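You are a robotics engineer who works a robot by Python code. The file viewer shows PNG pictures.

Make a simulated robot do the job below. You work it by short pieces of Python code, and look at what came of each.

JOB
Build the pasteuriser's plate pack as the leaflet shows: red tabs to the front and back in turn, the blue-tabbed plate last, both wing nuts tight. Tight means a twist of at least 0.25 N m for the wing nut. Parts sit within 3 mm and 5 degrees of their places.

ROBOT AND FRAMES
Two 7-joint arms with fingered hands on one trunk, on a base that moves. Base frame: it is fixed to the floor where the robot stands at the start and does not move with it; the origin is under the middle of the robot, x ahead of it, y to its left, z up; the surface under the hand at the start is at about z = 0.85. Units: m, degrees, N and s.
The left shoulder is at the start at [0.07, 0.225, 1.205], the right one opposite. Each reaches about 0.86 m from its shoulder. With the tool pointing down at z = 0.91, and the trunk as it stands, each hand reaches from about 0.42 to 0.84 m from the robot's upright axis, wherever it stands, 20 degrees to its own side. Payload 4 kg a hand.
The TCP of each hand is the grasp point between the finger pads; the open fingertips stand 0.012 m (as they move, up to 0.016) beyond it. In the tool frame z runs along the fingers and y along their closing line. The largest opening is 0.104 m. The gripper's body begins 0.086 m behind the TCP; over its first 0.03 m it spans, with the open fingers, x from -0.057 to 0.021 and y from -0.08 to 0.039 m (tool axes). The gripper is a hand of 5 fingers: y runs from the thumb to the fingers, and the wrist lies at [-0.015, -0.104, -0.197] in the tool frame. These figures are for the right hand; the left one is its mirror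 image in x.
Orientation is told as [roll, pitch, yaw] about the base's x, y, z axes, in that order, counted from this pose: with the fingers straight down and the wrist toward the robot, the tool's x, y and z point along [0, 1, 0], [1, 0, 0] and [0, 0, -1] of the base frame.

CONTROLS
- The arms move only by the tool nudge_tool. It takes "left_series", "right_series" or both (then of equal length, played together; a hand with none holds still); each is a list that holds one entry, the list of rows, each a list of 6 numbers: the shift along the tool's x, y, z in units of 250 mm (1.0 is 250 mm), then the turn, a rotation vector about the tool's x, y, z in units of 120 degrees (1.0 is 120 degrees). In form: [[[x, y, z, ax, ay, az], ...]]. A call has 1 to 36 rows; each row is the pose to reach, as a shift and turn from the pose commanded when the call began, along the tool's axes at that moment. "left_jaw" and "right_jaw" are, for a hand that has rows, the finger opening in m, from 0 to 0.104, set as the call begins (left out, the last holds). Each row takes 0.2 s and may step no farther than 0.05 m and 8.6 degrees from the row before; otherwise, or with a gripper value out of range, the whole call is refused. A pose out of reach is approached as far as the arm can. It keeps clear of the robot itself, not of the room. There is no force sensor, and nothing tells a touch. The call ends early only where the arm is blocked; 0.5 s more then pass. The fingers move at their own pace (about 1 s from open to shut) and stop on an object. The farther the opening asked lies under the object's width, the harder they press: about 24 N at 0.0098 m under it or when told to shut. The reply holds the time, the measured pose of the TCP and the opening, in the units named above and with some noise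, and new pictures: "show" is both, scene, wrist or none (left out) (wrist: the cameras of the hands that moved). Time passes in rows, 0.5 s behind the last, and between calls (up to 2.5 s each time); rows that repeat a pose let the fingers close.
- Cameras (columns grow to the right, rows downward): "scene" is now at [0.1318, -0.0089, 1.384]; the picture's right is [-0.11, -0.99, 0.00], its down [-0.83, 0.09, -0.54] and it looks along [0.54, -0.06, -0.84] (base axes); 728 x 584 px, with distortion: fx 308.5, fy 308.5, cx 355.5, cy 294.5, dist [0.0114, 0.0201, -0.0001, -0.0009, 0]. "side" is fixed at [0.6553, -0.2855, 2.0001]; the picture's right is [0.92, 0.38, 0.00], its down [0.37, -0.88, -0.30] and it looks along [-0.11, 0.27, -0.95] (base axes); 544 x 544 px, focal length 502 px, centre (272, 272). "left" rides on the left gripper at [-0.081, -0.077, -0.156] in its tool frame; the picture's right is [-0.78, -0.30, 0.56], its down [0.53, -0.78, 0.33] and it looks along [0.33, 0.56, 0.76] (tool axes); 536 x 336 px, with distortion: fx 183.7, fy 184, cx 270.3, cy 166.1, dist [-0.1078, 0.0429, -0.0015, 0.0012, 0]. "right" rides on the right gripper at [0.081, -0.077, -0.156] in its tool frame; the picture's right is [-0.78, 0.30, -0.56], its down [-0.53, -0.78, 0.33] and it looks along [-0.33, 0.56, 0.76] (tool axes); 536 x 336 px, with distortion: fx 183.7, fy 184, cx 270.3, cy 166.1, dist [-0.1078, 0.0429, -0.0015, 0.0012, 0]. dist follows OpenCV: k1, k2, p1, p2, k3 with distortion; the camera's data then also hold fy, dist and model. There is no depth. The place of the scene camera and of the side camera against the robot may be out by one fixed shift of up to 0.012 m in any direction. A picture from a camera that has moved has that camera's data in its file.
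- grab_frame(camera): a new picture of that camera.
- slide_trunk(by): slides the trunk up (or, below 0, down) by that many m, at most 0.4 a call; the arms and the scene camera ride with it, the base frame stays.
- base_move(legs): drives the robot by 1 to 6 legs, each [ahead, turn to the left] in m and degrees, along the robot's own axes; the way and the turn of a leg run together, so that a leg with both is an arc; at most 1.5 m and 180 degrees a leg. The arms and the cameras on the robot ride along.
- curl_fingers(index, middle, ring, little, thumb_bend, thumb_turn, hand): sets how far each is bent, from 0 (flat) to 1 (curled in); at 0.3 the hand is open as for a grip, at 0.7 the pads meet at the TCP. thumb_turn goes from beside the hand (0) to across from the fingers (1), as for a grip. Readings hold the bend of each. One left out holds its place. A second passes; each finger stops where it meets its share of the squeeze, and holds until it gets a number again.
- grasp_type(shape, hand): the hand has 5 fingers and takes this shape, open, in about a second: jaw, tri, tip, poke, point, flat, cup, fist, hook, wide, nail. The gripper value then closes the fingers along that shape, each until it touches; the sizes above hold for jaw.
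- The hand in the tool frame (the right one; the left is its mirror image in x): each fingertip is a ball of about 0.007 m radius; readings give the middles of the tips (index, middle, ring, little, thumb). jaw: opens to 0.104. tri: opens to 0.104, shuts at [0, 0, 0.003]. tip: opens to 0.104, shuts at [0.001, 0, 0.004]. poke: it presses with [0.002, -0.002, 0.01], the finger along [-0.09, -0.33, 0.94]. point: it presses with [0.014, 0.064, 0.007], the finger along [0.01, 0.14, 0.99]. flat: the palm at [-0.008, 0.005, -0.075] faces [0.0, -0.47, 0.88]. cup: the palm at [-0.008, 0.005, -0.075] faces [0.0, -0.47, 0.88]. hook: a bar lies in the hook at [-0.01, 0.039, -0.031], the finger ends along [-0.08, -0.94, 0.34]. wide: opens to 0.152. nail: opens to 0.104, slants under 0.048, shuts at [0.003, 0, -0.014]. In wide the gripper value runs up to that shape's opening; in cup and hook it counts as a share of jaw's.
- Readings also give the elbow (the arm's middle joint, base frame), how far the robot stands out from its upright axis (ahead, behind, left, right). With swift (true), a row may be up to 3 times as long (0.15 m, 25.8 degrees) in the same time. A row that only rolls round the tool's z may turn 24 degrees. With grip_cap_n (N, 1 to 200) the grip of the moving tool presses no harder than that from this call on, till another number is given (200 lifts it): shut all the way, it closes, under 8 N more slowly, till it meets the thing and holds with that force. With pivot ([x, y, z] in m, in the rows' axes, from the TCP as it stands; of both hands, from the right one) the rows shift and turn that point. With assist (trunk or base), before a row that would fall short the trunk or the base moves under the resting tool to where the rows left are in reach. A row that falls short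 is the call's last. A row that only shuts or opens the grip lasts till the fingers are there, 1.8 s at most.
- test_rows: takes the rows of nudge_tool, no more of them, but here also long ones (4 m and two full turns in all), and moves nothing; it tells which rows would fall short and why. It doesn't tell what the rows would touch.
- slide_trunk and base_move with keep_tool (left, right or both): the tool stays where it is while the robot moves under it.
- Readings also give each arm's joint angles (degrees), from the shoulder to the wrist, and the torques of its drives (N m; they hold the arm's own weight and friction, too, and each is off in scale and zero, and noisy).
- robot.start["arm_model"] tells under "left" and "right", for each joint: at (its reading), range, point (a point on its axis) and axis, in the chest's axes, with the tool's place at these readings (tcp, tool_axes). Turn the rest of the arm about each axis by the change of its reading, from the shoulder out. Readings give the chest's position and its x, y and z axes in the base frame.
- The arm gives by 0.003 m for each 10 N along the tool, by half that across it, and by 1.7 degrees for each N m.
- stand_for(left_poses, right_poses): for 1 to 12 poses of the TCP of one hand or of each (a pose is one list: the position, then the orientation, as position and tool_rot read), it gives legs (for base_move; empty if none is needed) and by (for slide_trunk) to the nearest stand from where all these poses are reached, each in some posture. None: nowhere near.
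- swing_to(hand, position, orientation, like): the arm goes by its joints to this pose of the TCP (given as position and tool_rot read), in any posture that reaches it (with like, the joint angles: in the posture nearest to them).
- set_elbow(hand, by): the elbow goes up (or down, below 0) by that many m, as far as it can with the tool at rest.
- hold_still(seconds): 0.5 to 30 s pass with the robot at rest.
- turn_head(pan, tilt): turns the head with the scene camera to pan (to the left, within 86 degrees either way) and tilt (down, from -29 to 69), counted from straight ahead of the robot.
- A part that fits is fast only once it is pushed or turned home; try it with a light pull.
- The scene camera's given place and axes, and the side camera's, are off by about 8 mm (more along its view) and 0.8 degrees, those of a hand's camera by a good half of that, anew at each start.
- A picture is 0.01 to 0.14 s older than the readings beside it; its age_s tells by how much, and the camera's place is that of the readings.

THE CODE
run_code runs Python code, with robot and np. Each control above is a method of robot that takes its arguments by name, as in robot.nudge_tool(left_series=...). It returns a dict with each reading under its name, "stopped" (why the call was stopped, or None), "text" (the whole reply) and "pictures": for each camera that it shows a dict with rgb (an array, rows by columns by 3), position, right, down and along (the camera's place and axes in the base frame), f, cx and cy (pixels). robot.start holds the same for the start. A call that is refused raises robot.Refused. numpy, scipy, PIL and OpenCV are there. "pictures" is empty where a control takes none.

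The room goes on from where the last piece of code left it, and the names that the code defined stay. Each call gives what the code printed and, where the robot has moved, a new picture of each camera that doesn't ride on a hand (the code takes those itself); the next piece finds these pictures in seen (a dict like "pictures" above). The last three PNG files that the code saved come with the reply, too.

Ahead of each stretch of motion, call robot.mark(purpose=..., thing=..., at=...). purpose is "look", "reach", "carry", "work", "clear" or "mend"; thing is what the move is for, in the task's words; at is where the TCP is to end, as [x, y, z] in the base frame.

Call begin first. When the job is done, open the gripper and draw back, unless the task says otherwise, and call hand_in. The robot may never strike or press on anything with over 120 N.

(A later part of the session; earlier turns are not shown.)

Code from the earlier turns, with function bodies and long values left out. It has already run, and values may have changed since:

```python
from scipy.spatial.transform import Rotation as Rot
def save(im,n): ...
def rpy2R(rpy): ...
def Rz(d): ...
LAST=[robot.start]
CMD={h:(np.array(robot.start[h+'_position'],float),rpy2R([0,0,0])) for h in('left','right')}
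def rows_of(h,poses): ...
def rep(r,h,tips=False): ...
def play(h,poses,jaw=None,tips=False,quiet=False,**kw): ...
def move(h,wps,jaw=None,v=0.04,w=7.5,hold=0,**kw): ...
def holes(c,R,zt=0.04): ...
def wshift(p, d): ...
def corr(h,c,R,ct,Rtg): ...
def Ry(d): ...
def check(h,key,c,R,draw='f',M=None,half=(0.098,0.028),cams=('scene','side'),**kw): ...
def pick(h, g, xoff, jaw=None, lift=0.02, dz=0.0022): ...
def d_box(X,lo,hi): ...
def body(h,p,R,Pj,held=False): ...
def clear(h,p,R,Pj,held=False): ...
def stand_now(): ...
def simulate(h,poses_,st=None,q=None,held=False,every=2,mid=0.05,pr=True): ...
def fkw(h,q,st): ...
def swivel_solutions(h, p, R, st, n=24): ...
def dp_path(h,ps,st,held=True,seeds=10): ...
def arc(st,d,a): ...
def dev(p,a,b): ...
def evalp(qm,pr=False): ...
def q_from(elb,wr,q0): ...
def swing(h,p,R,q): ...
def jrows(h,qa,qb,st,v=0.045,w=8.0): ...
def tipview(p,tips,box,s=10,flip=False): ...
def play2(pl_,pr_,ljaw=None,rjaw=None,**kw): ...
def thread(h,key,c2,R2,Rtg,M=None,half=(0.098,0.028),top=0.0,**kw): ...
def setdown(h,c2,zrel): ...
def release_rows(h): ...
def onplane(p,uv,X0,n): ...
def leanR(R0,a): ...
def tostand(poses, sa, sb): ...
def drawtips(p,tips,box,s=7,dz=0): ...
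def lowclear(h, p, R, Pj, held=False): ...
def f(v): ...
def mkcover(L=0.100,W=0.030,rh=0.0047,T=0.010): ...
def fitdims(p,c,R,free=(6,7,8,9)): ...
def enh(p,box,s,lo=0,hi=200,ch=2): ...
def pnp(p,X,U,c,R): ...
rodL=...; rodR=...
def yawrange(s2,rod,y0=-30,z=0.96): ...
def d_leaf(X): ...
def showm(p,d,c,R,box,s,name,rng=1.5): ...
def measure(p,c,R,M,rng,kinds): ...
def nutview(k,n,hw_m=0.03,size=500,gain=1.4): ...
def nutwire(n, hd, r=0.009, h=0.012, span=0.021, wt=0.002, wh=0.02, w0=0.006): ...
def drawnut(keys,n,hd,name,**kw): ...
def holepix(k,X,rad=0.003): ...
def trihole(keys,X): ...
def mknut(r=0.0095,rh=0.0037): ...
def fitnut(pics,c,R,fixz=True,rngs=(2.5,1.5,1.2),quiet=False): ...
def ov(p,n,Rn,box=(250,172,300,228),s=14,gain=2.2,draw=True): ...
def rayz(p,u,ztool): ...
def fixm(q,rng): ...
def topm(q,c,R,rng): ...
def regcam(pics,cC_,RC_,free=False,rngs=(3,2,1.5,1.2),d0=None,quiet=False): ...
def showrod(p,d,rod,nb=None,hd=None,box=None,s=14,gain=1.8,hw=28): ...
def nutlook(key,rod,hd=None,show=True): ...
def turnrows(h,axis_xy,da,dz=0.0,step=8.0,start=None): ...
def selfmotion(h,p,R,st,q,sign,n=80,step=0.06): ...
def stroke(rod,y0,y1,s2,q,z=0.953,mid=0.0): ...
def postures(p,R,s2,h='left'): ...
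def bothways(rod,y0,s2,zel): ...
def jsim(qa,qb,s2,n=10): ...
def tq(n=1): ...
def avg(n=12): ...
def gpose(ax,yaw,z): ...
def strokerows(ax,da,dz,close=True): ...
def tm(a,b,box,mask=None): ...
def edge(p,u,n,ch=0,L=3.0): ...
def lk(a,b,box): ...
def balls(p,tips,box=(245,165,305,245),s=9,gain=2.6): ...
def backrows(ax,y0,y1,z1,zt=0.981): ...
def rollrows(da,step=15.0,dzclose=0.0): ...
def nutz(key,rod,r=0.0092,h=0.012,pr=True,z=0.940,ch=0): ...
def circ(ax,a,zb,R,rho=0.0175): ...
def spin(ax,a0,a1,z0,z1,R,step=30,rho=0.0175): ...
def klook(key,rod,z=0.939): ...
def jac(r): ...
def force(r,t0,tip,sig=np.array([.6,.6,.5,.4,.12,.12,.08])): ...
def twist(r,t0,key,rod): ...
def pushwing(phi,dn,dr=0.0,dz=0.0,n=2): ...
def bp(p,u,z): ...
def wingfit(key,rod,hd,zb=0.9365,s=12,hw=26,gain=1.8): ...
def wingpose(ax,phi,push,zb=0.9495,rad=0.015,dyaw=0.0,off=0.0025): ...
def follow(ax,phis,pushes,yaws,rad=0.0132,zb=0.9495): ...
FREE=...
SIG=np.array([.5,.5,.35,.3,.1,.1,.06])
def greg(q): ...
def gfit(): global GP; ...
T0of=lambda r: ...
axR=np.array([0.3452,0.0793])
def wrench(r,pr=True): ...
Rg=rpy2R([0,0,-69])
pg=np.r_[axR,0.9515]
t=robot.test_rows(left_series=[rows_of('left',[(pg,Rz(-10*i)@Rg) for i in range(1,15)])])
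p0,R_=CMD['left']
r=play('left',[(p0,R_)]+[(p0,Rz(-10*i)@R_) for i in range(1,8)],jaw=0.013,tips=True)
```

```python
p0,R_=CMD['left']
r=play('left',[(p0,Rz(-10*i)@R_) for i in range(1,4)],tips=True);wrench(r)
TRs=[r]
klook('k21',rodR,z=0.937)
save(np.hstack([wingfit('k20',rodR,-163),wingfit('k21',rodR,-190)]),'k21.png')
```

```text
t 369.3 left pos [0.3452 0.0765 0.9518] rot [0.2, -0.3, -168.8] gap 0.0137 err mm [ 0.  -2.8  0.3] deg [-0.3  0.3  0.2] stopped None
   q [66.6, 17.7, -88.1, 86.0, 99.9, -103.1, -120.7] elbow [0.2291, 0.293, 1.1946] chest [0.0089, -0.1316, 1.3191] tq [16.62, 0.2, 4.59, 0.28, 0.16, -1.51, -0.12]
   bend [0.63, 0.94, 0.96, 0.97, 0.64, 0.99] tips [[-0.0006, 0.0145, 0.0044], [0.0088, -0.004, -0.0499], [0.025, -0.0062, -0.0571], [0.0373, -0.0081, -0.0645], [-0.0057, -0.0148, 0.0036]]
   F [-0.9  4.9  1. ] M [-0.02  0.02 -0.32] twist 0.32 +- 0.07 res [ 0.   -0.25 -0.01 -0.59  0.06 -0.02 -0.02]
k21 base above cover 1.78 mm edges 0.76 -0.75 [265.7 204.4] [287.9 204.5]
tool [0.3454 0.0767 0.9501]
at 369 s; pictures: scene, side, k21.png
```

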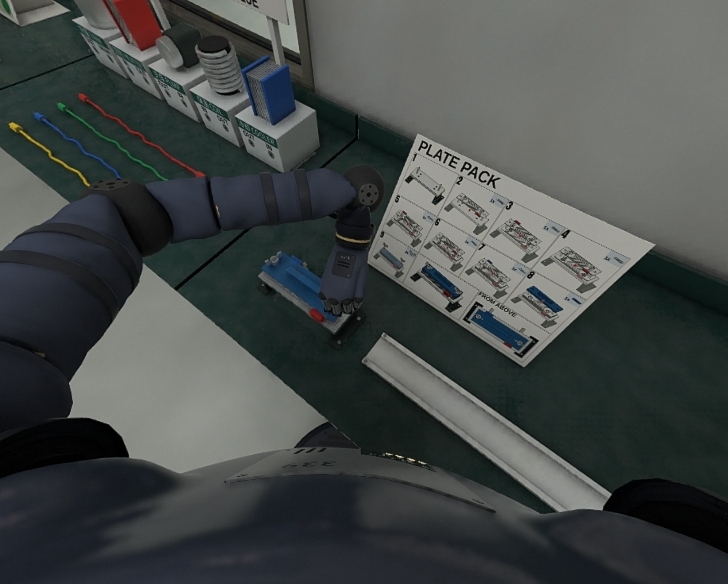

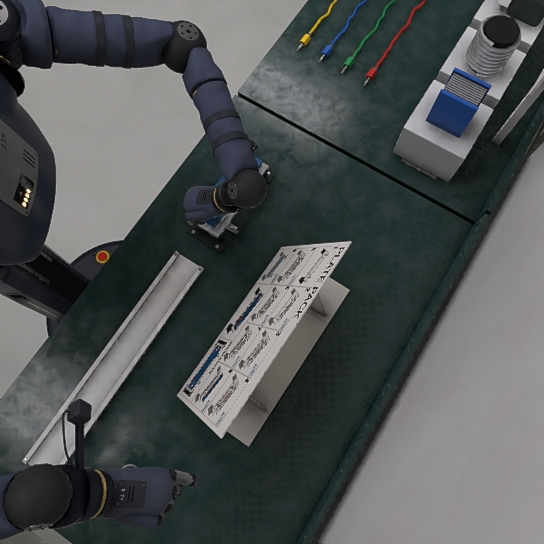

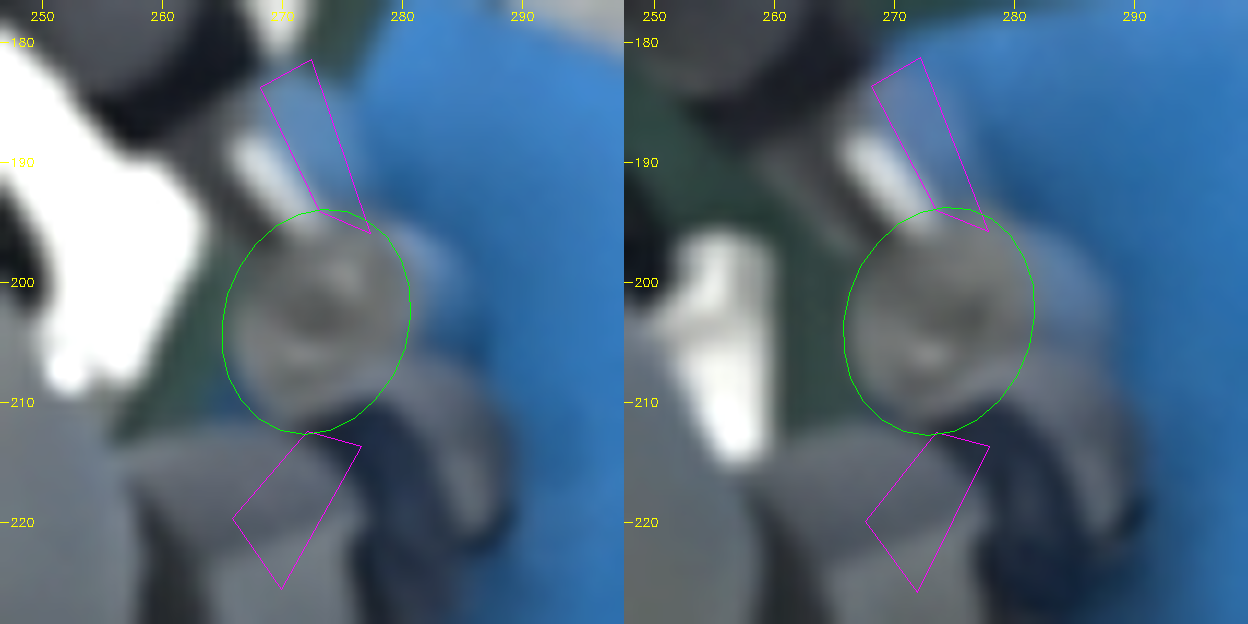

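```python
p0,R_=CMD['left']
r=play('left',[(p0,Rz(-11*i)@R_) for i in range(1,4)],tips=True);wrench(r);TRs=[r]
r=robot.hold_still(seconds=0.5);LAST[0]=r;rep(r,'left',True);wrench(r);TRs.append(r)
klook('k22',rodR,z=0.937)
save(np.hstack([wingfit('k21',rodR,-190),wingfit('k22',rodR,-220)]),'k22.png')
```

```text
t 370.4 left pos [0.3436 0.0757 0.9524] rot [0.2, -0.4, 158.4] gap 0.0116 err mm [-1.6 -3.6  0.9] deg [-0.   0.4  0.4] stopped None
   q [76.9, 10.4, -104.4, 87.5, 99.3, -103.6, -144.3] elbow [0.2638, 0.2656, 1.2432] chest [0.0066, -0.1305, 1.3226] tq [17.59, 0.1, 4.35, -0.92, -0.74, -1.1, -0.15]
   bend [0.62, 0.94, 0.96, 0.97, 0.66, 0.98] tips [[0.0004, 0.0161, 0.0052], [0.0088, -0.004, -0.0499], [0.0245, -0.007, -0.0587], [0.0358, -0.0078, -0.0644], [-0.0076, -0.0147, 0.0032]]
   F [ 2.7  4.5 -0.7] M [-0.01  0.01 -0.35] twist 0.35 +- 0.07 res [ 0.22  0.07 -0.12 -0.13  0.03  0.01 -0.01]
t 370.9 left pos [0.3436 0.0757 0.9526] rot [0.2, -0.3, 158.3] gap 0.012 err mm [-1.6 -3.6  1.1] deg [-0.1  0.4  0.3] stopped None
   q [76.9, 10.5, -104.4, 87.8, 99.2, -103.6, -144.3] elbow [0.2638, 0.2656, 1.2432] chest [0.0082, -0.1315, 1.321] tq [17.52, -0.1, 4.3, -0.84, -0.52, -1.34, -0.1]
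   bend [0.62, 0.94, 0.96, 0.97, 0.65, 0.98] tips [[0.0004, 0.0161, 0.0052], [0.0078, -0.0036, -0.0477], [0.0251, -0.007, -0.057], [0.0363, -0.0077, -0.063], [-0.0076, -0.0147, 0.0032]]
   F [1.7 4.7 0.3] M [-0.    0.01 -0.31] twist 0.31 +- 0.07 res [ 0.16 -0.23 -0.14 -0.25  0.03 -0.   -0.01]
k22 base above cover 1.99 mm edges 0.41 -0.41 [267.  204.2] [289.2 204.4]
tool [0.344  0.0765 0.9514]
at 371 s; pictures: scene, side, k22.png
```

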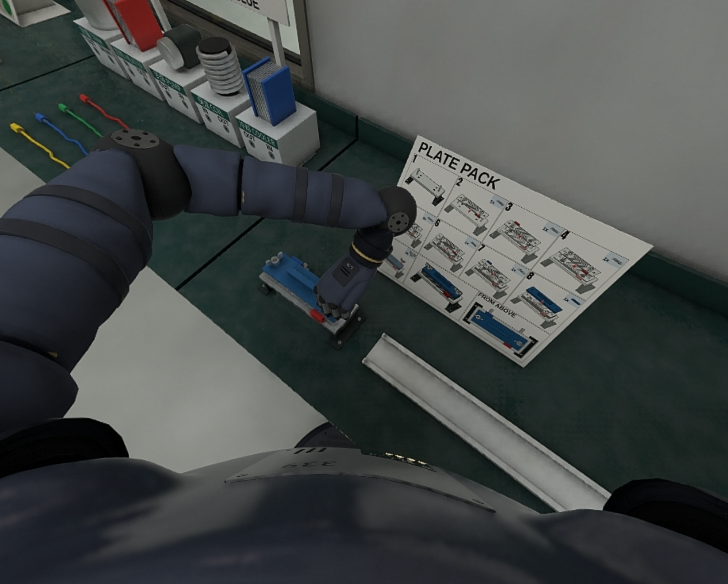

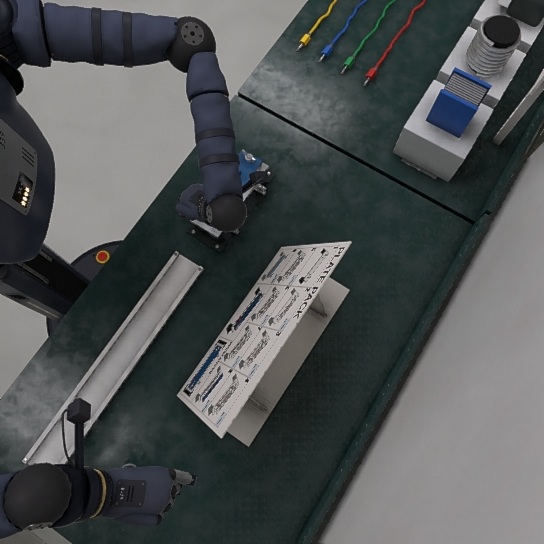

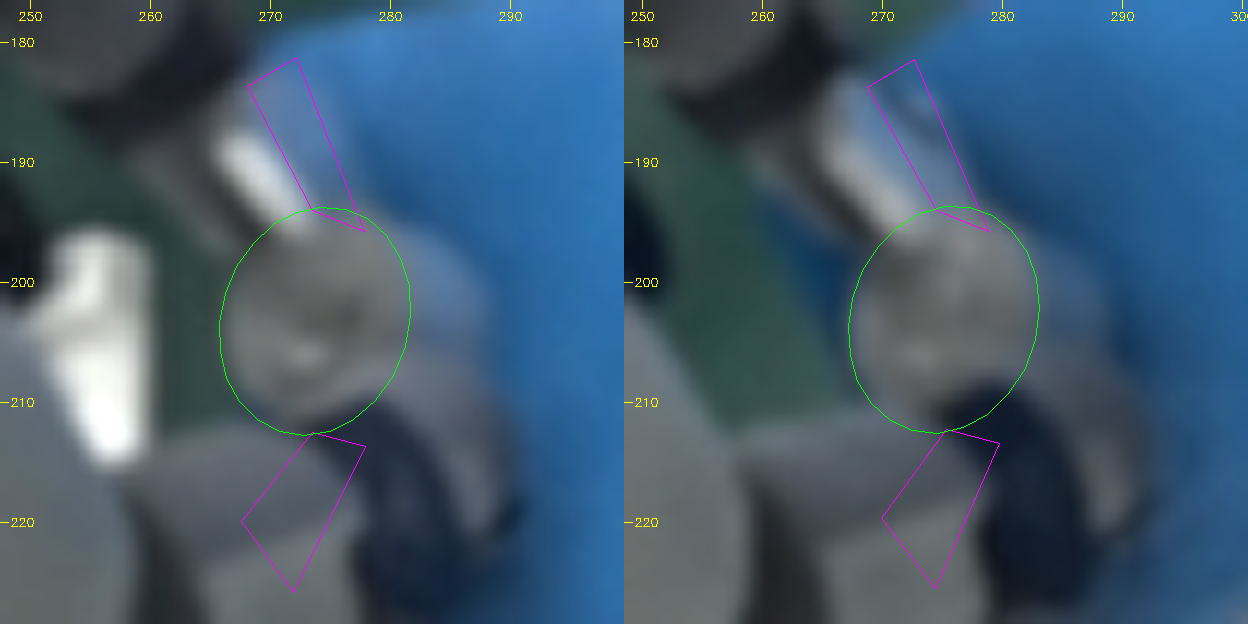

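```python
p0,R_=CMD['left']
robot.mark(purpose='clear',thing='right wing nut',at=[float(axR[0]),float(axR[1]),0.982])
r=play('left',[(p0,Rz(6)@R_),(p0+[0,0,0.001],Rz(14)@R_),(p0+[0,0,0.008],Rz(18)@R_)],jaw=0.034,tips=True);wrench(r)
FREE+=[(r['left_joint angles'],r['left_joint torques'])]*2;gfit()
for x in TRs: wrench(x)
klook('k23',rodR,z=0.937)
save(np.hstack([wingfit('k23',rodR,-217),wingfit('k17',rodR,-62)]),'k23.png')
```

```text
t 372.0 left pos [0.3464 0.0789 0.9604] rot [0.2, -0.2, 175.9] gap 0.0354 err mm [ 1.2 -0.4  0.9] deg [-0.2  0.2 -0.1] stopped None
   q [76.9, 14.2, -101.5, 86.7, 105.4, -100.0, -132.7] elbow [0.2533, 0.285, 1.2448] chest [0.0083, -0.1306, 1.3198] tq [15.72, -1.73, 5.04, -0.06, 0.43, -0.37, -0.08]
   bend [0.55, 0.93, 0.95, 0.96, 0.56, 1.0] tips [[0.0004, 0.0255, 0.0038], [0.0078, -0.0036, -0.0477], [0.0245, -0.0069, -0.0558], [0.0364, -0.0083, -0.0616], [0.0008, -0.0254, 0.0033]]
   F [ 0.1  0.1 -1.3] M [ 0.    0.01 -0.04] twist 0.04 +- 0.07 res [-0.18 -0.41  0.04 -0.29  0.01 -0.03 -0.  ]
[-1.00228e+03 -0.00000e+00  7.20000e-01  9.00000e-02  1.02239e+03
  2.47400e+01  7.70000e-01 -7.10000e-01 -9.20000e-01 -9.30000e-01
 -4.00000e-02  8.00000e-02 -4.00000e-02]
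rms [0.37 0.41 0.22 0.24 0.06 0.06 0.04]
   F [ 2.7  4.4 -0.5] M [-0.01  0.01 -0.34] twist 0.34 +- 0.07 res [ 0.3   0.03 -0.17 -0.12  0.03  0.01 -0.01]
   F [1.7 4.6 0.5] M [-0.    0.01 -0.3 ] twist 0.30 +- 0.07 res [ 0.24 -0.27 -0.19 -0.24  0.03 -0.   -0.01]
k23 base above cover 2.10 mm edges 0.87 -0.87 [268.4 206.9] [290.1 207. ]
tool [0.3442 0.0786 0.9569]
at 372 s; pictures: scene, side, k23.png
```

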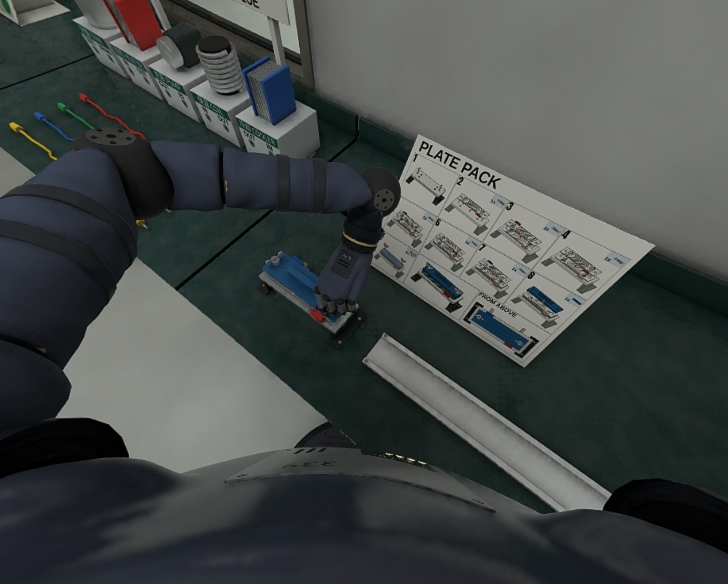

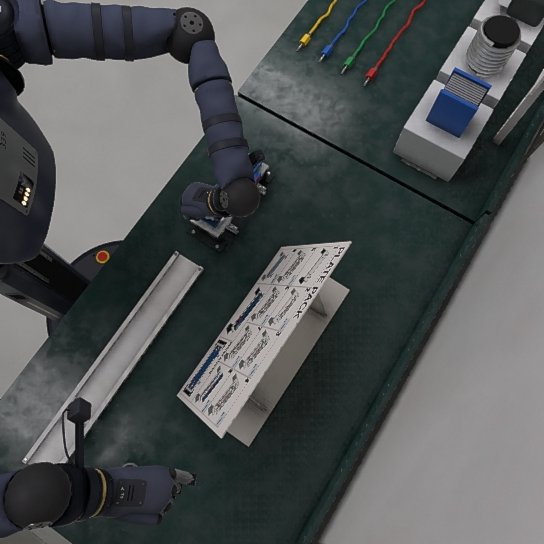

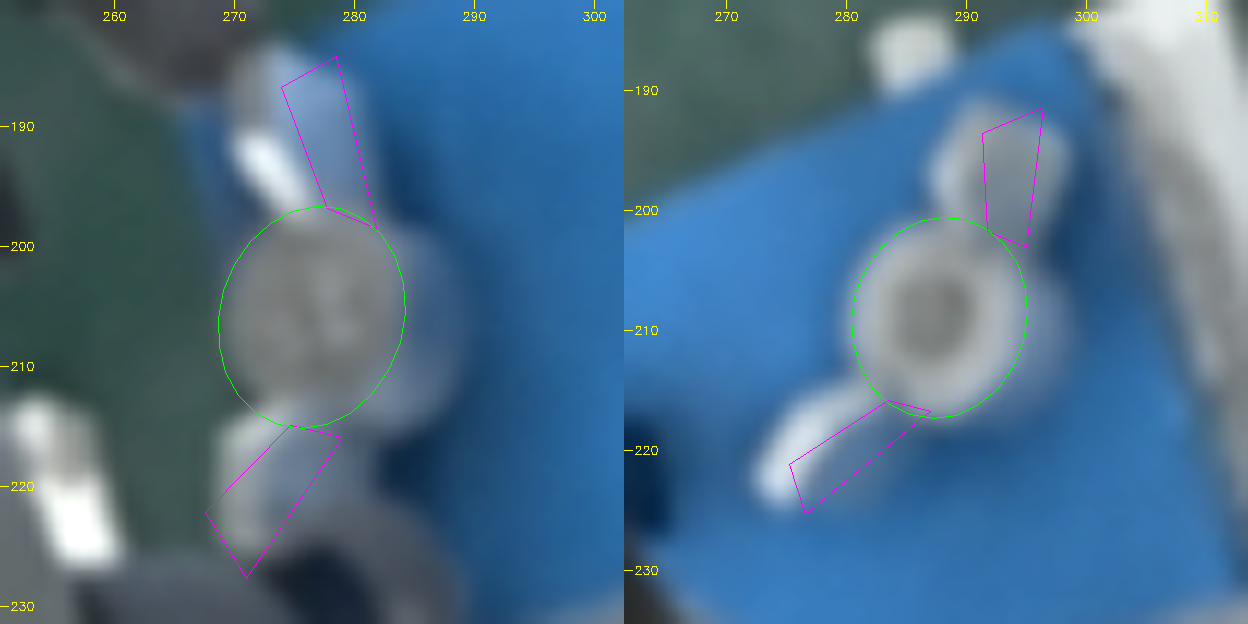

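```python
p0,R_=CMD['left'];y0=-183.6;y1=29
axL=np.array([0.3738,0.2470])
n=26;ps=[]
for i in range(1,n+1):
    f_=i/n;s_=np.clip((i-3)/(n-7),0,1);s_=s_*s_*(3-2*s_)
    z=np.interp(i,[0,1,2,n-2,n-1,n],[p0[2],0.973,0.983,0.983,0.975,0.964])
    ps.append((np.r_[axR+(axL-axR)*s_,z],rpy2R([0,0,y0+(y1-y0)*f_])))
ps+=[(np.r_[axL,0.9555],rpy2R([0,0,y1])),(np.r_[axL,0.9515],rpy2R([0,0,y1]))]
full=ps+[(ps[-1][0],Rz(-24*i)@ps[-1][1]) for i in range(1,9)]
t=robot.test_rows(left_series=[rows_of('left',full)]);print(t['text'][:400])
t=robot.test_rows(left_series=[rows_of('left',ps)])
if 'every row is in reach' in t['text']:
    robot.mark(purpose='reach',thing='left wing nut',at=[float(x) for x in ps[-1][0]])
    r=play('left',ps,jaw=0.030,tips=True);wrench(r)
    klook('k24',rodL,z=0.937)
    save(np.hstack([wingfit('k24',rodL,-17),wingfit('k24s',rodR,-33,s=24,hw=13)]),'k24.png')
```

```text
left hand would fall short: row 22, 23, 24, 25, 26, 27, 28, 29, 30 (row 22: joint 7 at its end (1 is at the shoulder); short by 0.001 m and 154.0 degrees; another posture of the arm reaches the last pose; with assist the robot looks for a place from which the rows are in reach)
left fingertips at the last pose, as now bent (base frame): [[0.349, 0.239, 0.948], [0.38, 0.24, 1.0], [0.388, 0.224, 1.0
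at 372 s; pictures: scene, side
```

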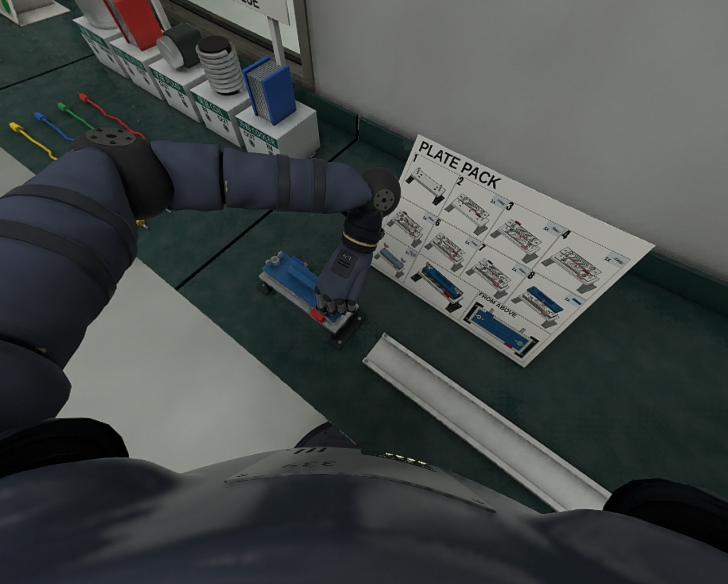

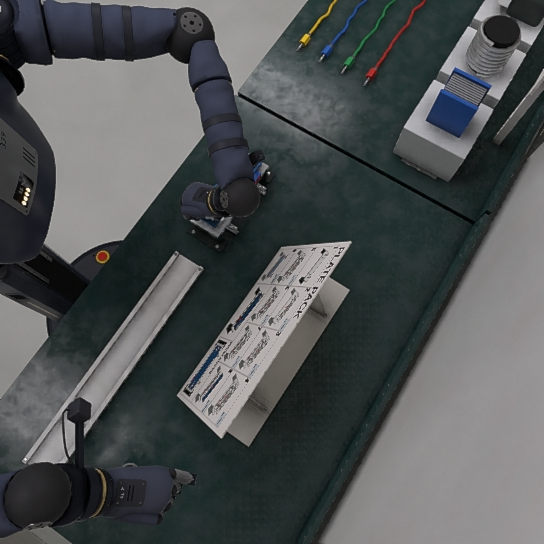

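```python
def rows_of(h,poses):
    p0,Ra=CMD[h];out=[];prev=np.zeros(3)
    for p,R in poses:
        v=np.degrees(Rot.from_matrix(Ra.T@R).as_rotvec());a=np.linalg.norm(v)
        if a>1e-6:
            w=v*(1-360/a)
            if np.linalg.norm(w-prev)<np.linalg.norm(v-prev): v=w
        prev=v;out.append([float(x) for x in np.r_[Ra.T@(p-p0)/0.25,v/120]])
    return out
t=robot.test_rows(left_series=[rows_of('left',full)]);print(t['text'][:400])
t=robot.test_rows(left_series=[rows_of('left',ps)]);print(t['text'][:100])
if 'every row is in reach' in t['text']:
    robot.mark(purpose='reach',thing='left wing nut',at=[float(x) for x in ps[-1][0]])
    r=play('left',ps,jaw=0.030,tips=True);wrench(r)
    klook('k24',rodL,z=0.937)
    save(np.hstack([wingfit('k24',rodL,-17),wingfit('k24s',rodR,-33,s=24,hw=13)]),'k24.png')
```

```text
every row is in reach
left fingertips at the last pose, as now bent (base frame): [[0.349, 0.239, 0.948], [0.38, 0.24, 1.0], [0.388, 0.224, 1.008], [0.392, 0.214, 1.014], [0.399, 0.253, 0.949]]
every row is in reach
left fingertips at the last pose, as now bent (base frame): [[0.397, 0.259, 0.
t 378.0 left pos [0.3742 0.2467 0.9519] rot [0.1, 0.0, 28.8] gap 0.0298 err mm [ 0.4 -0.3  0.4] deg [ 0.1  0.  -0.2] stopped None
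   q [61.2, 55.0, -90.3, 120.7, 25.5, -71.6, 84.8] elbow [0.0536, 0.4158, 1.2211] chest [0.0083, -0.1304, 1.3207] tq [11.77, 2.71, 5.01, 1.53, -0.7, 0.27, -0.05]
   bend [0.58, 0.93, 0.95, 0.96, 0.58, 1.0] tips [[-0.0001, 0.0224, 0.0036], [0.0078, -0.0036, -0.0477], [0.0245, -0.0069, -0.0558], [0.0364, -0.0083, -0.0616], [0.0003, -0.0233, 0.0026]]
   F [ 0.8  0.1 -1.3] M [-0.01 -0.01 -0.05] twist 0.05 +- 0.07 res [-0.09  0.58 -0.06  0.07 -0.01  0.05  0.01]
k24 base above cover 2.11 mm edges 0.59 -0.59 [264.  203.6] [285.9 203.6]
tool [0.3733 0.2452 0.9514]
at 378 s; pictures: scene, side, k24.png
```

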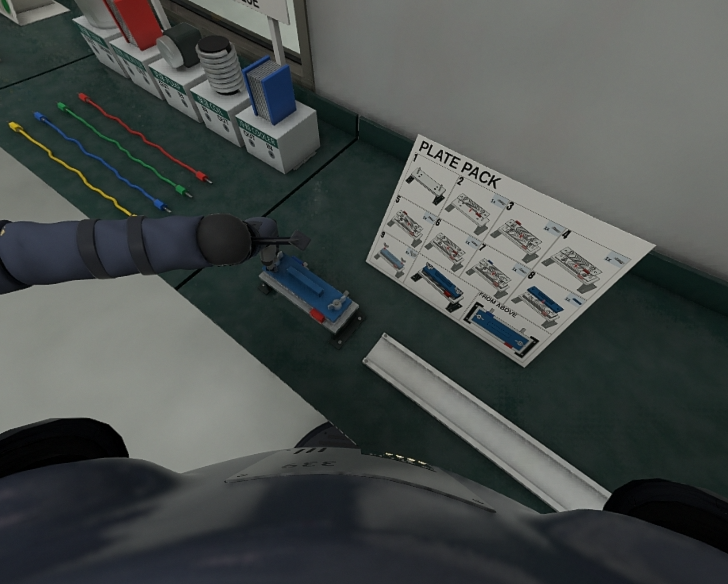

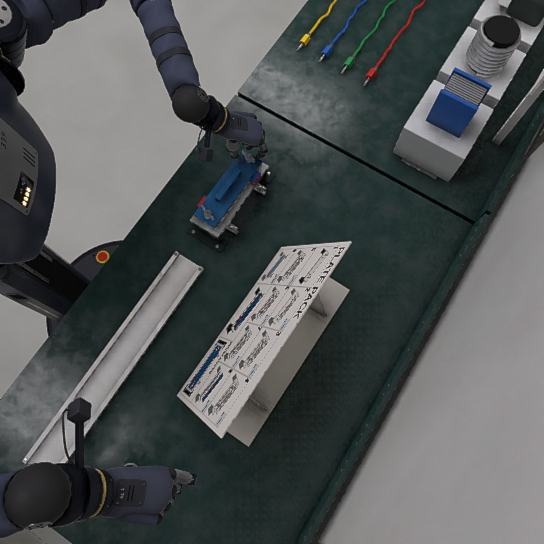

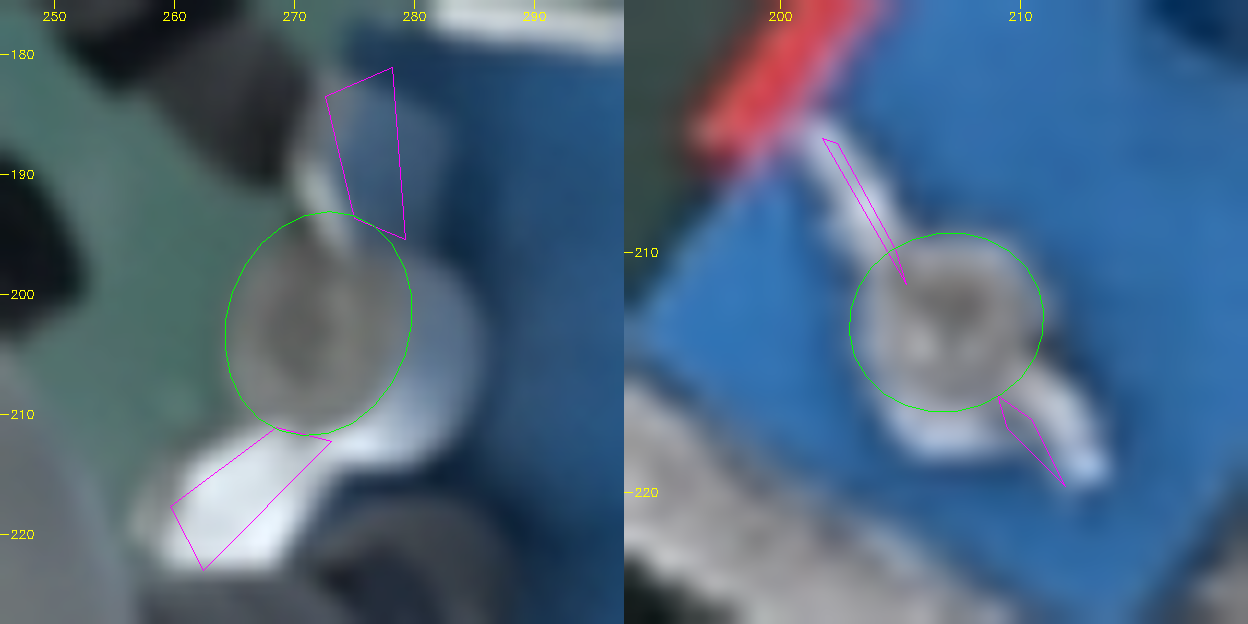

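```python
FREE.append((r['left_joint angles'],r['left_joint torques']));gfit()
p0,R_=CMD['left'];p1=p0+[0.0003,0.0003,-0.0012]
robot.mark(purpose='work',thing='left wing nut',at=[float(x) for x in p1])
r=play('left',[(p1,R_),(p1,R_)]+[(p1,Rz(-11*i)@R_) for i in range(1,11)],jaw=0.012,tips=True);wrench(r);TLs=[r]
klook('k25',rodL,z=0.937)
save(np.hstack([wingfit('k25',rodL,-100),wingfit('k21',rodR,-187)]),'k25.png')
```

```text
[-7.5440e+02 -1.0000e-02  7.2000e-01  2.6000e-01  7.7451e+02  2.4680e+01
  7.6000e-01 -6.8000e-01 -9.3000e-01 -9.4000e-01 -3.0000e-02  8.0000e-02
 -5.0000e-02]
rms [0.37 0.41 0.22 0.24 0.06 0.07 0.04]
t 380.8 left pos [0.3758 0.247  0.9511] rot [0.1, -0.3, -81.1] gap 0.0096 err mm [ 1.7 -0.3  0.8] deg [-0.3 -0.1 -0.1] stopped None
   q [73.1, 51.1, -96.0, 87.0, 119.6, -59.7, -82.9] elbow [0.0861, 0.4104, 1.2553] chest [0.0091, -0.1301, 1.3218] tq [11.44, 1.01, 3.4, 1.14, 0.55, -1.17, -0.09]
   bend [0.64, 0.94, 0.96, 0.97, 0.65, 0.99] tips [[-0.0006, 0.0115, 0.0051], [0.0089, -0.0026, -0.0488], [0.0255, -0.0071, -0.0568], [0.0355, -0.0083, -0.0629], [-0.0055, -0.0155, 0.003]]
   F [-5.  -1.4 -3.2] M [-0.01  0.01 -0.28] twist 0.28 +- 0.07 res [-0.26 -0.31  0.19 -0.25  0.02 -0.03 -0.  ]
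k25 base above cover 0.28 mm edges 0.04 -0.01 [266.2 204.5] [288.4 204.7]
tool [0.3765 0.2456 0.9493]
at 381 s; pictures: scene, side, k25.png
```

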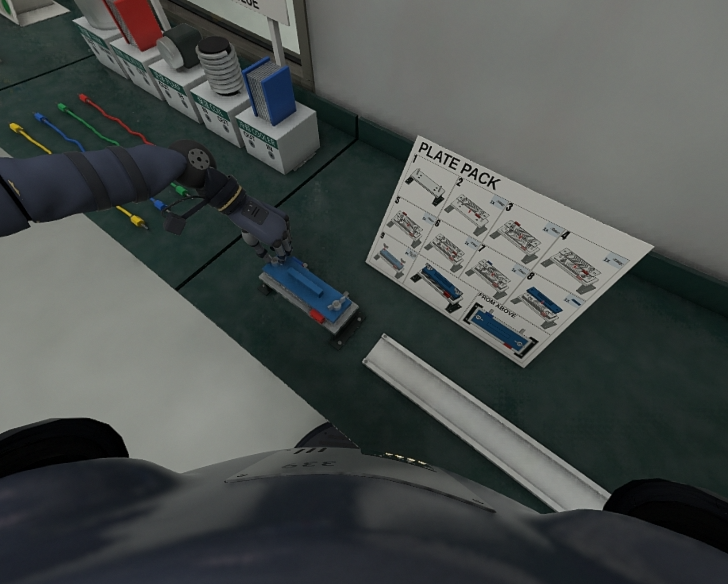

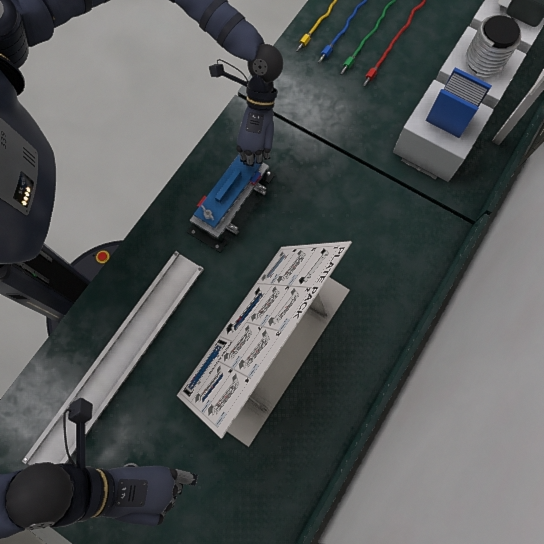

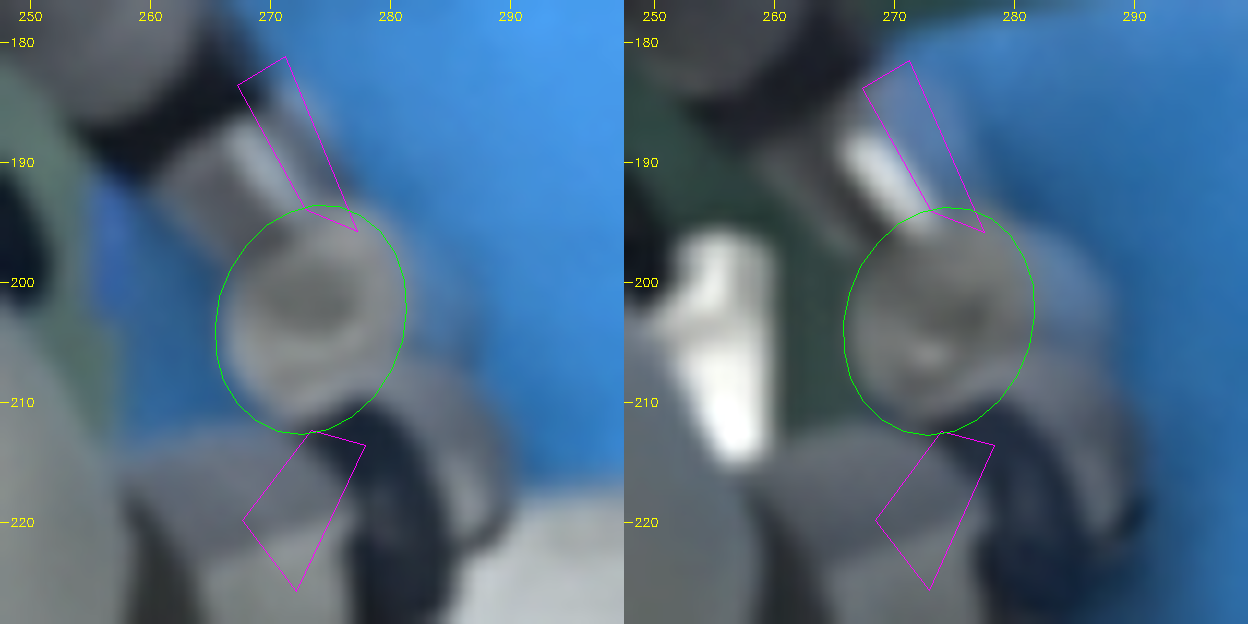

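```python
p0,R_=CMD['left']
ps=[(p0,Rz(-11*i)@R_) for i in range(1,6)]
r=play('left',ps,tips=True);wrench(r);TLs.append(r)
r=robot.hold_still(seconds=0.5);LAST[0]=r;rep(r,'left',True);wrench(r);TLs.append(r)
klook('k26',rodL,z=0.937)
save(np.hstack([wingfit('k25',rodL,-99),wingfit('k26',rodL,-148)]),'k26.png')
```

```text
t 382.3 left pos [0.3851 0.2363 0.9553] rot [0.9, -0.3, -134.7] gap 0.0098 err mm [ 11. -11.   5.] deg [-0.9 -0.4  1.3] stopped None
   q [77.0, 34.0, -98.7, 70.5, 117.3, -90.7, -124.8] elbow [0.1748, 0.37, 1.2531] chest [0.0114, -0.133, 1.3211] tq [10.38, 10.4, -4.85, -2.66, -2.61, -5.1, 0.39]
   bend [0.73, 0.94, 0.95, 0.97, 0.77, 0.88] tips [[-0.0038, 0.0001, 0.0006], [0.0094, -0.0036, -0.0481], [0.0256, -0.0071, -0.0565], [0.0355, -0.0083, -0.0629], [-0.0269, 0.0003, -0.0046]]
   F [-20.1  15.3  -6.9] M [-0.04 -0.   -0.55] twist 0.55 +- 0.07 res [ 0.56  0.33 -0.73 -0.43  0.13  0.02 -0.04]
t 382.8 left pos [0.3852 0.2364 0.9553] rot [1.1, -0.1, -134.9] gap 0.0102 err mm [ 11.1 -10.9   5. ] deg [-0.9 -0.7  1.1] stopped None
   q [77.0, 34.1, -98.7, 70.8, 117.2, -90.6, -125.0] elbow [0.1738, 0.3677, 1.2555] chest [0.0118, -0.1331, 1.3211] tq [10.49, 9.44, -4.91, -1.86, -2.6, -5.23, 0.43]
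   bend [0.73, 0.94, 0.95, 0.97, 0.77, 0.88] tips [[-0.0033, 0.0002, 0.0], [0.0094, -0.0036, -0.0481], [0.0256, -0.0071, -0.0565], [0.0355, -0.0083, -0.0629], [-0.0269, 0.0006, -0.0042]]
   F [-20.6  14.6  -6.7] M [ 0.01  0.   -0.61] twist 0.61 +- 0.07 res [ 0.88 -0.34 -0.72  0.05  0.02  0.02  0.01]
k26 base above cover 3.84 mm edges 1.57 -1.77 [275.8 197.2] [298.4 197.6]
tool [0.3849 0.2367 0.9535]
at 383 s; pictures: scene, side, k26.png
```

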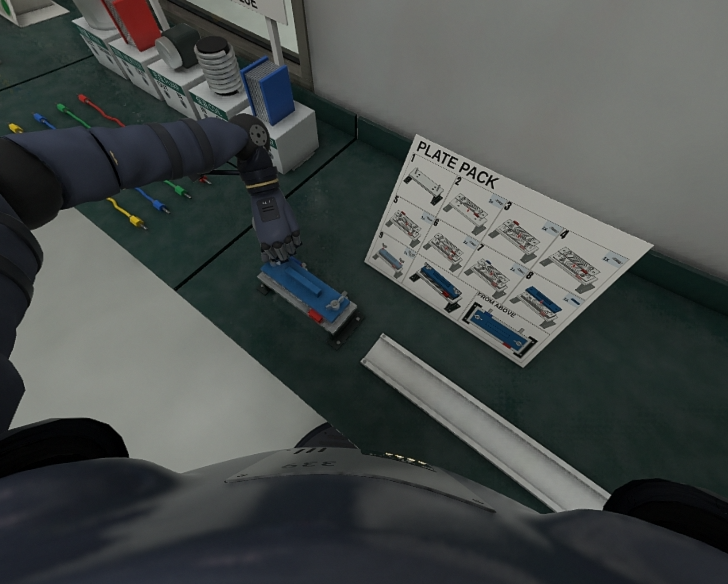

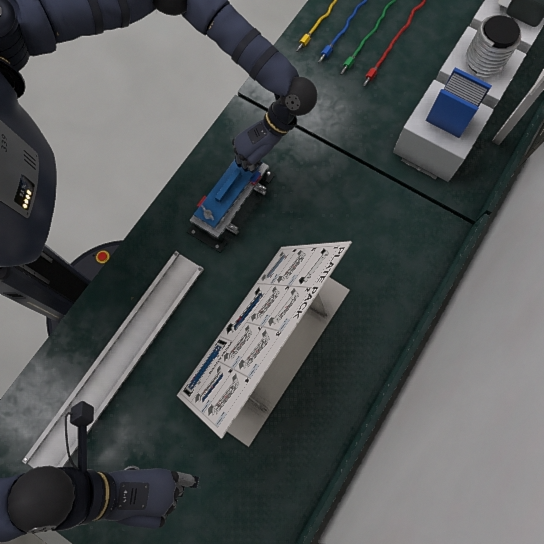

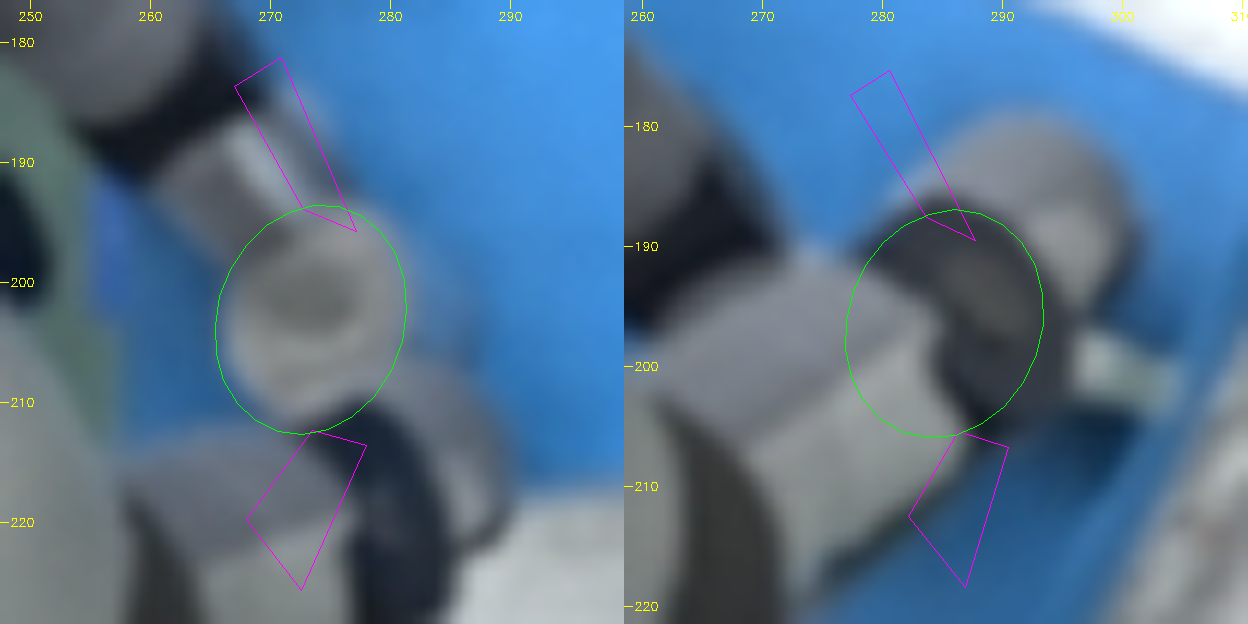

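```python
p0,R_=CMD['left']
robot.mark(purpose='clear',thing='left wing nut',at=[float(p0[0]),float(p0[1]),0.983])
r=play('left',[(p0,Rz(11*i)@R_) for i in range(1,6)],tips=True);wrench(r)
klook('k27',rodL,z=0.937)
save(np.hstack([wingfit('k25',rodL,-99),wingfit('k27',rodL,-99)]),'k27.png')
```

```text
t 384.3 left pos [0.3792 0.2463 0.9596] rot [0.4, -0.6, -80.6] gap 0.0057 err mm [ 5.1 -1.   9.3] deg [-0.5 -0.5  0.4] stopped None
   q [73.9, 51.0, -96.0, 86.8, 120.2, -59.9, -82.7] elbow [0.0887, 0.4111, 1.2572] chest [0.0087, -0.1319, 1.323] tq [6.35, 2.0, -1.82, 1.29, -0.34, -1.8, 0.03]
   bend [0.71, 0.94, 0.95, 0.97, 0.67, 0.96] tips [[-0.002, 0.005, 0.0028], [0.0094, -0.0036, -0.0481], [0.0256, -0.0071, -0.0565], [0.0355, -0.0083, -0.0629], [-0.0122, -0.0065, 0.0007]]
   F [ -8.3  -2.1 -14.3] M [ 0.   -0.01 -0.15] twist 0.15 +- 0.07 res [ 0.4   0.35 -0.31  0.24 -0.    0.04 -0.  ]
k27 base above cover 0.14 mm edges 0.93 -0.9 [273.3 204.6] [295. 205.]
tool [0.38   0.2457 0.9566]
at 384 s; pictures: scene, side, k27.png
```

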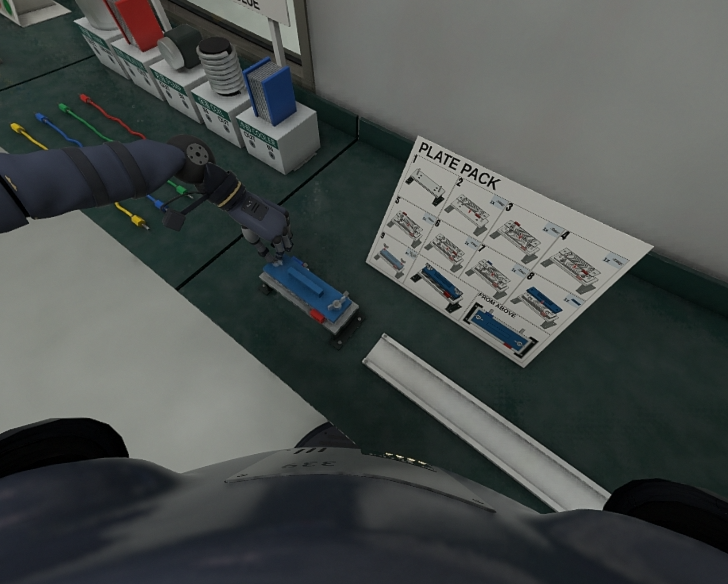

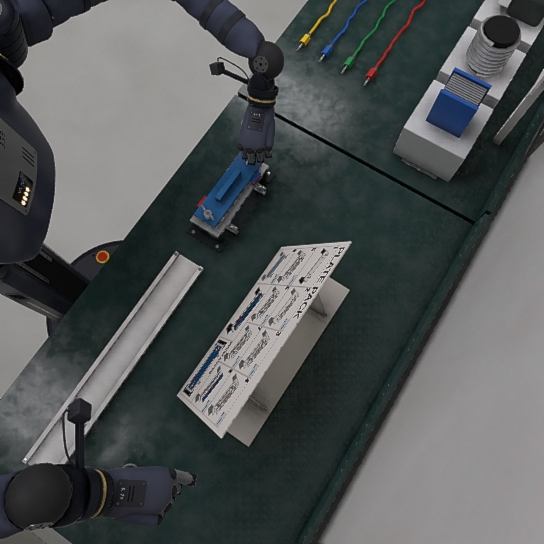

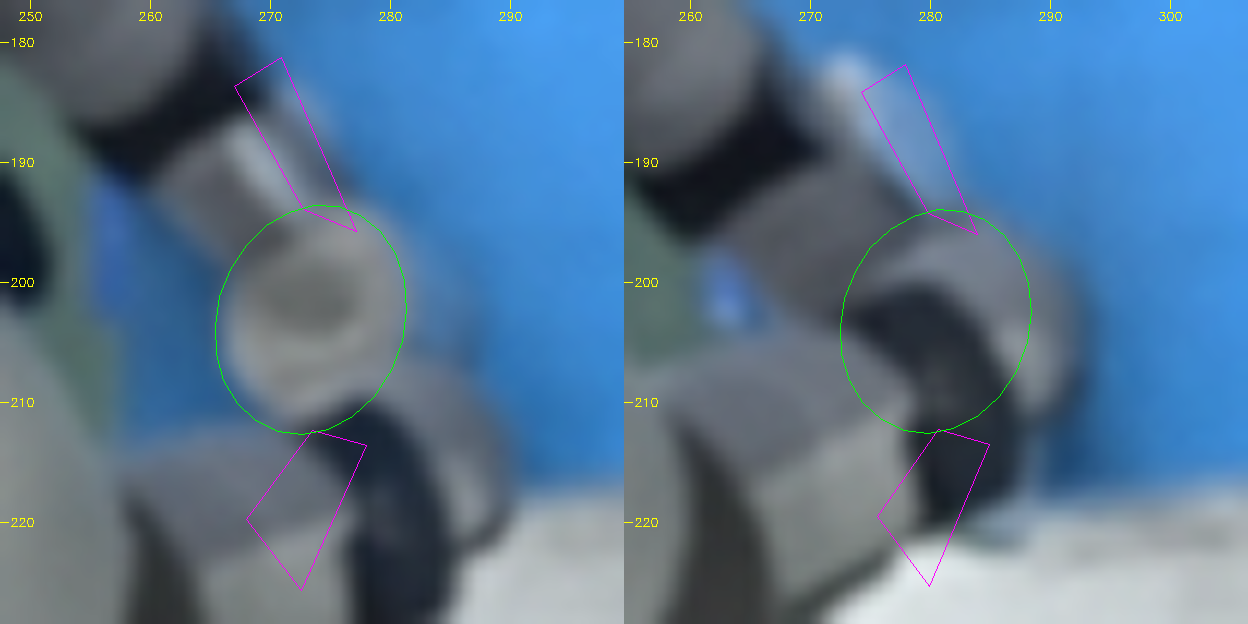

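```python
p0,R_=CMD['left'];y0=-81;y1=16
n=13;ps=[(p0+[0,0,0.012],R_)]
for i in range(1,n+1):
    f_=i/n;s_=np.clip((i-1)/(n-4),0,1);s_=s_*s_*(3-2*s_)
    z=np.interp(i,[0,1,2,n-2,n-1,n],[0.962,0.976,0.984,0.983,0.975,0.964])
    ps.append((np.r_[p0[:2]+(axR-p0[:2])*s_,z],rpy2R([0,0,y0+(y1-y0)*f_])))
ps+=[(np.r_[axR,0.9555],rpy2R([0,0,y1])),(np.r_[axR,0.951],rpy2R([0,0,y1]))]
t=robot.test_rows(left_series=[rows_of('left',ps+[(ps[-1][0],Rz(-20*i)@ps[-1][1]) for i in range(1,5)])]);print(t['text'][:100])
if 'every row is in reach' in t['text']:
    robot.mark(purpose='reach',thing='right wing nut',at=[float(x) for x in ps[-1][0]])
    r=play('left',ps,jaw=0.030,tips=True);wrench(r)
    klook('k28',rodR,z=0.937)
    save(np.hstack([wingfit('k28',rodR,-30),wingfit('k28s',rodL,-99,s=24,hw=13)]),'k28.png')
```

```text
every row is in reach
left fingertips at the last pose, as now bent (base frame): [[0.345, 0.073, 0.
t 388.0 left pos [0.3451 0.0774 0.9517] rot [0.1, 0.5, 16.0] gap 0.0306 err mm [-0.1 -1.9  0.7] deg [-0.   0.5 -0. ] stopped None
   q [57.7, 35.2, -95.9, 129.2, 17.5, -88.3, 90.4] elbow [0.135, 0.3519, 1.1669] chest [0.0092, -0.1313, 1.3218] tq [11.72, -0.41, 4.35, 2.62, -0.66, 0.13, -0.07]
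   bend [0.58, 0.93, 0.95, 0.96, 0.59, 1.0] tips [[-0.0002, 0.0215, 0.004], [0.0081, -0.0038, -0.0468], [0.0248, -0.0069, -0.0555], [0.0362, -0.0091, -0.0624], [-0.0005, -0.0225, 0.0036]]
   F [ 0.1 -0.2 -0.4] M [ 0.01  0.01 -0.04] twist 0.04 +- 0.08 res [ 0.1  -0.4   0.07 -0.08  0.02 -0.02 -0.01]
k28 base above cover 2.81 mm edges 0.38 -0.37 [262.8 204.3] [285.2 204.3]
tool [0.3461 0.079  0.9484]
at 388 s; pictures: scene, side, k28.png
```

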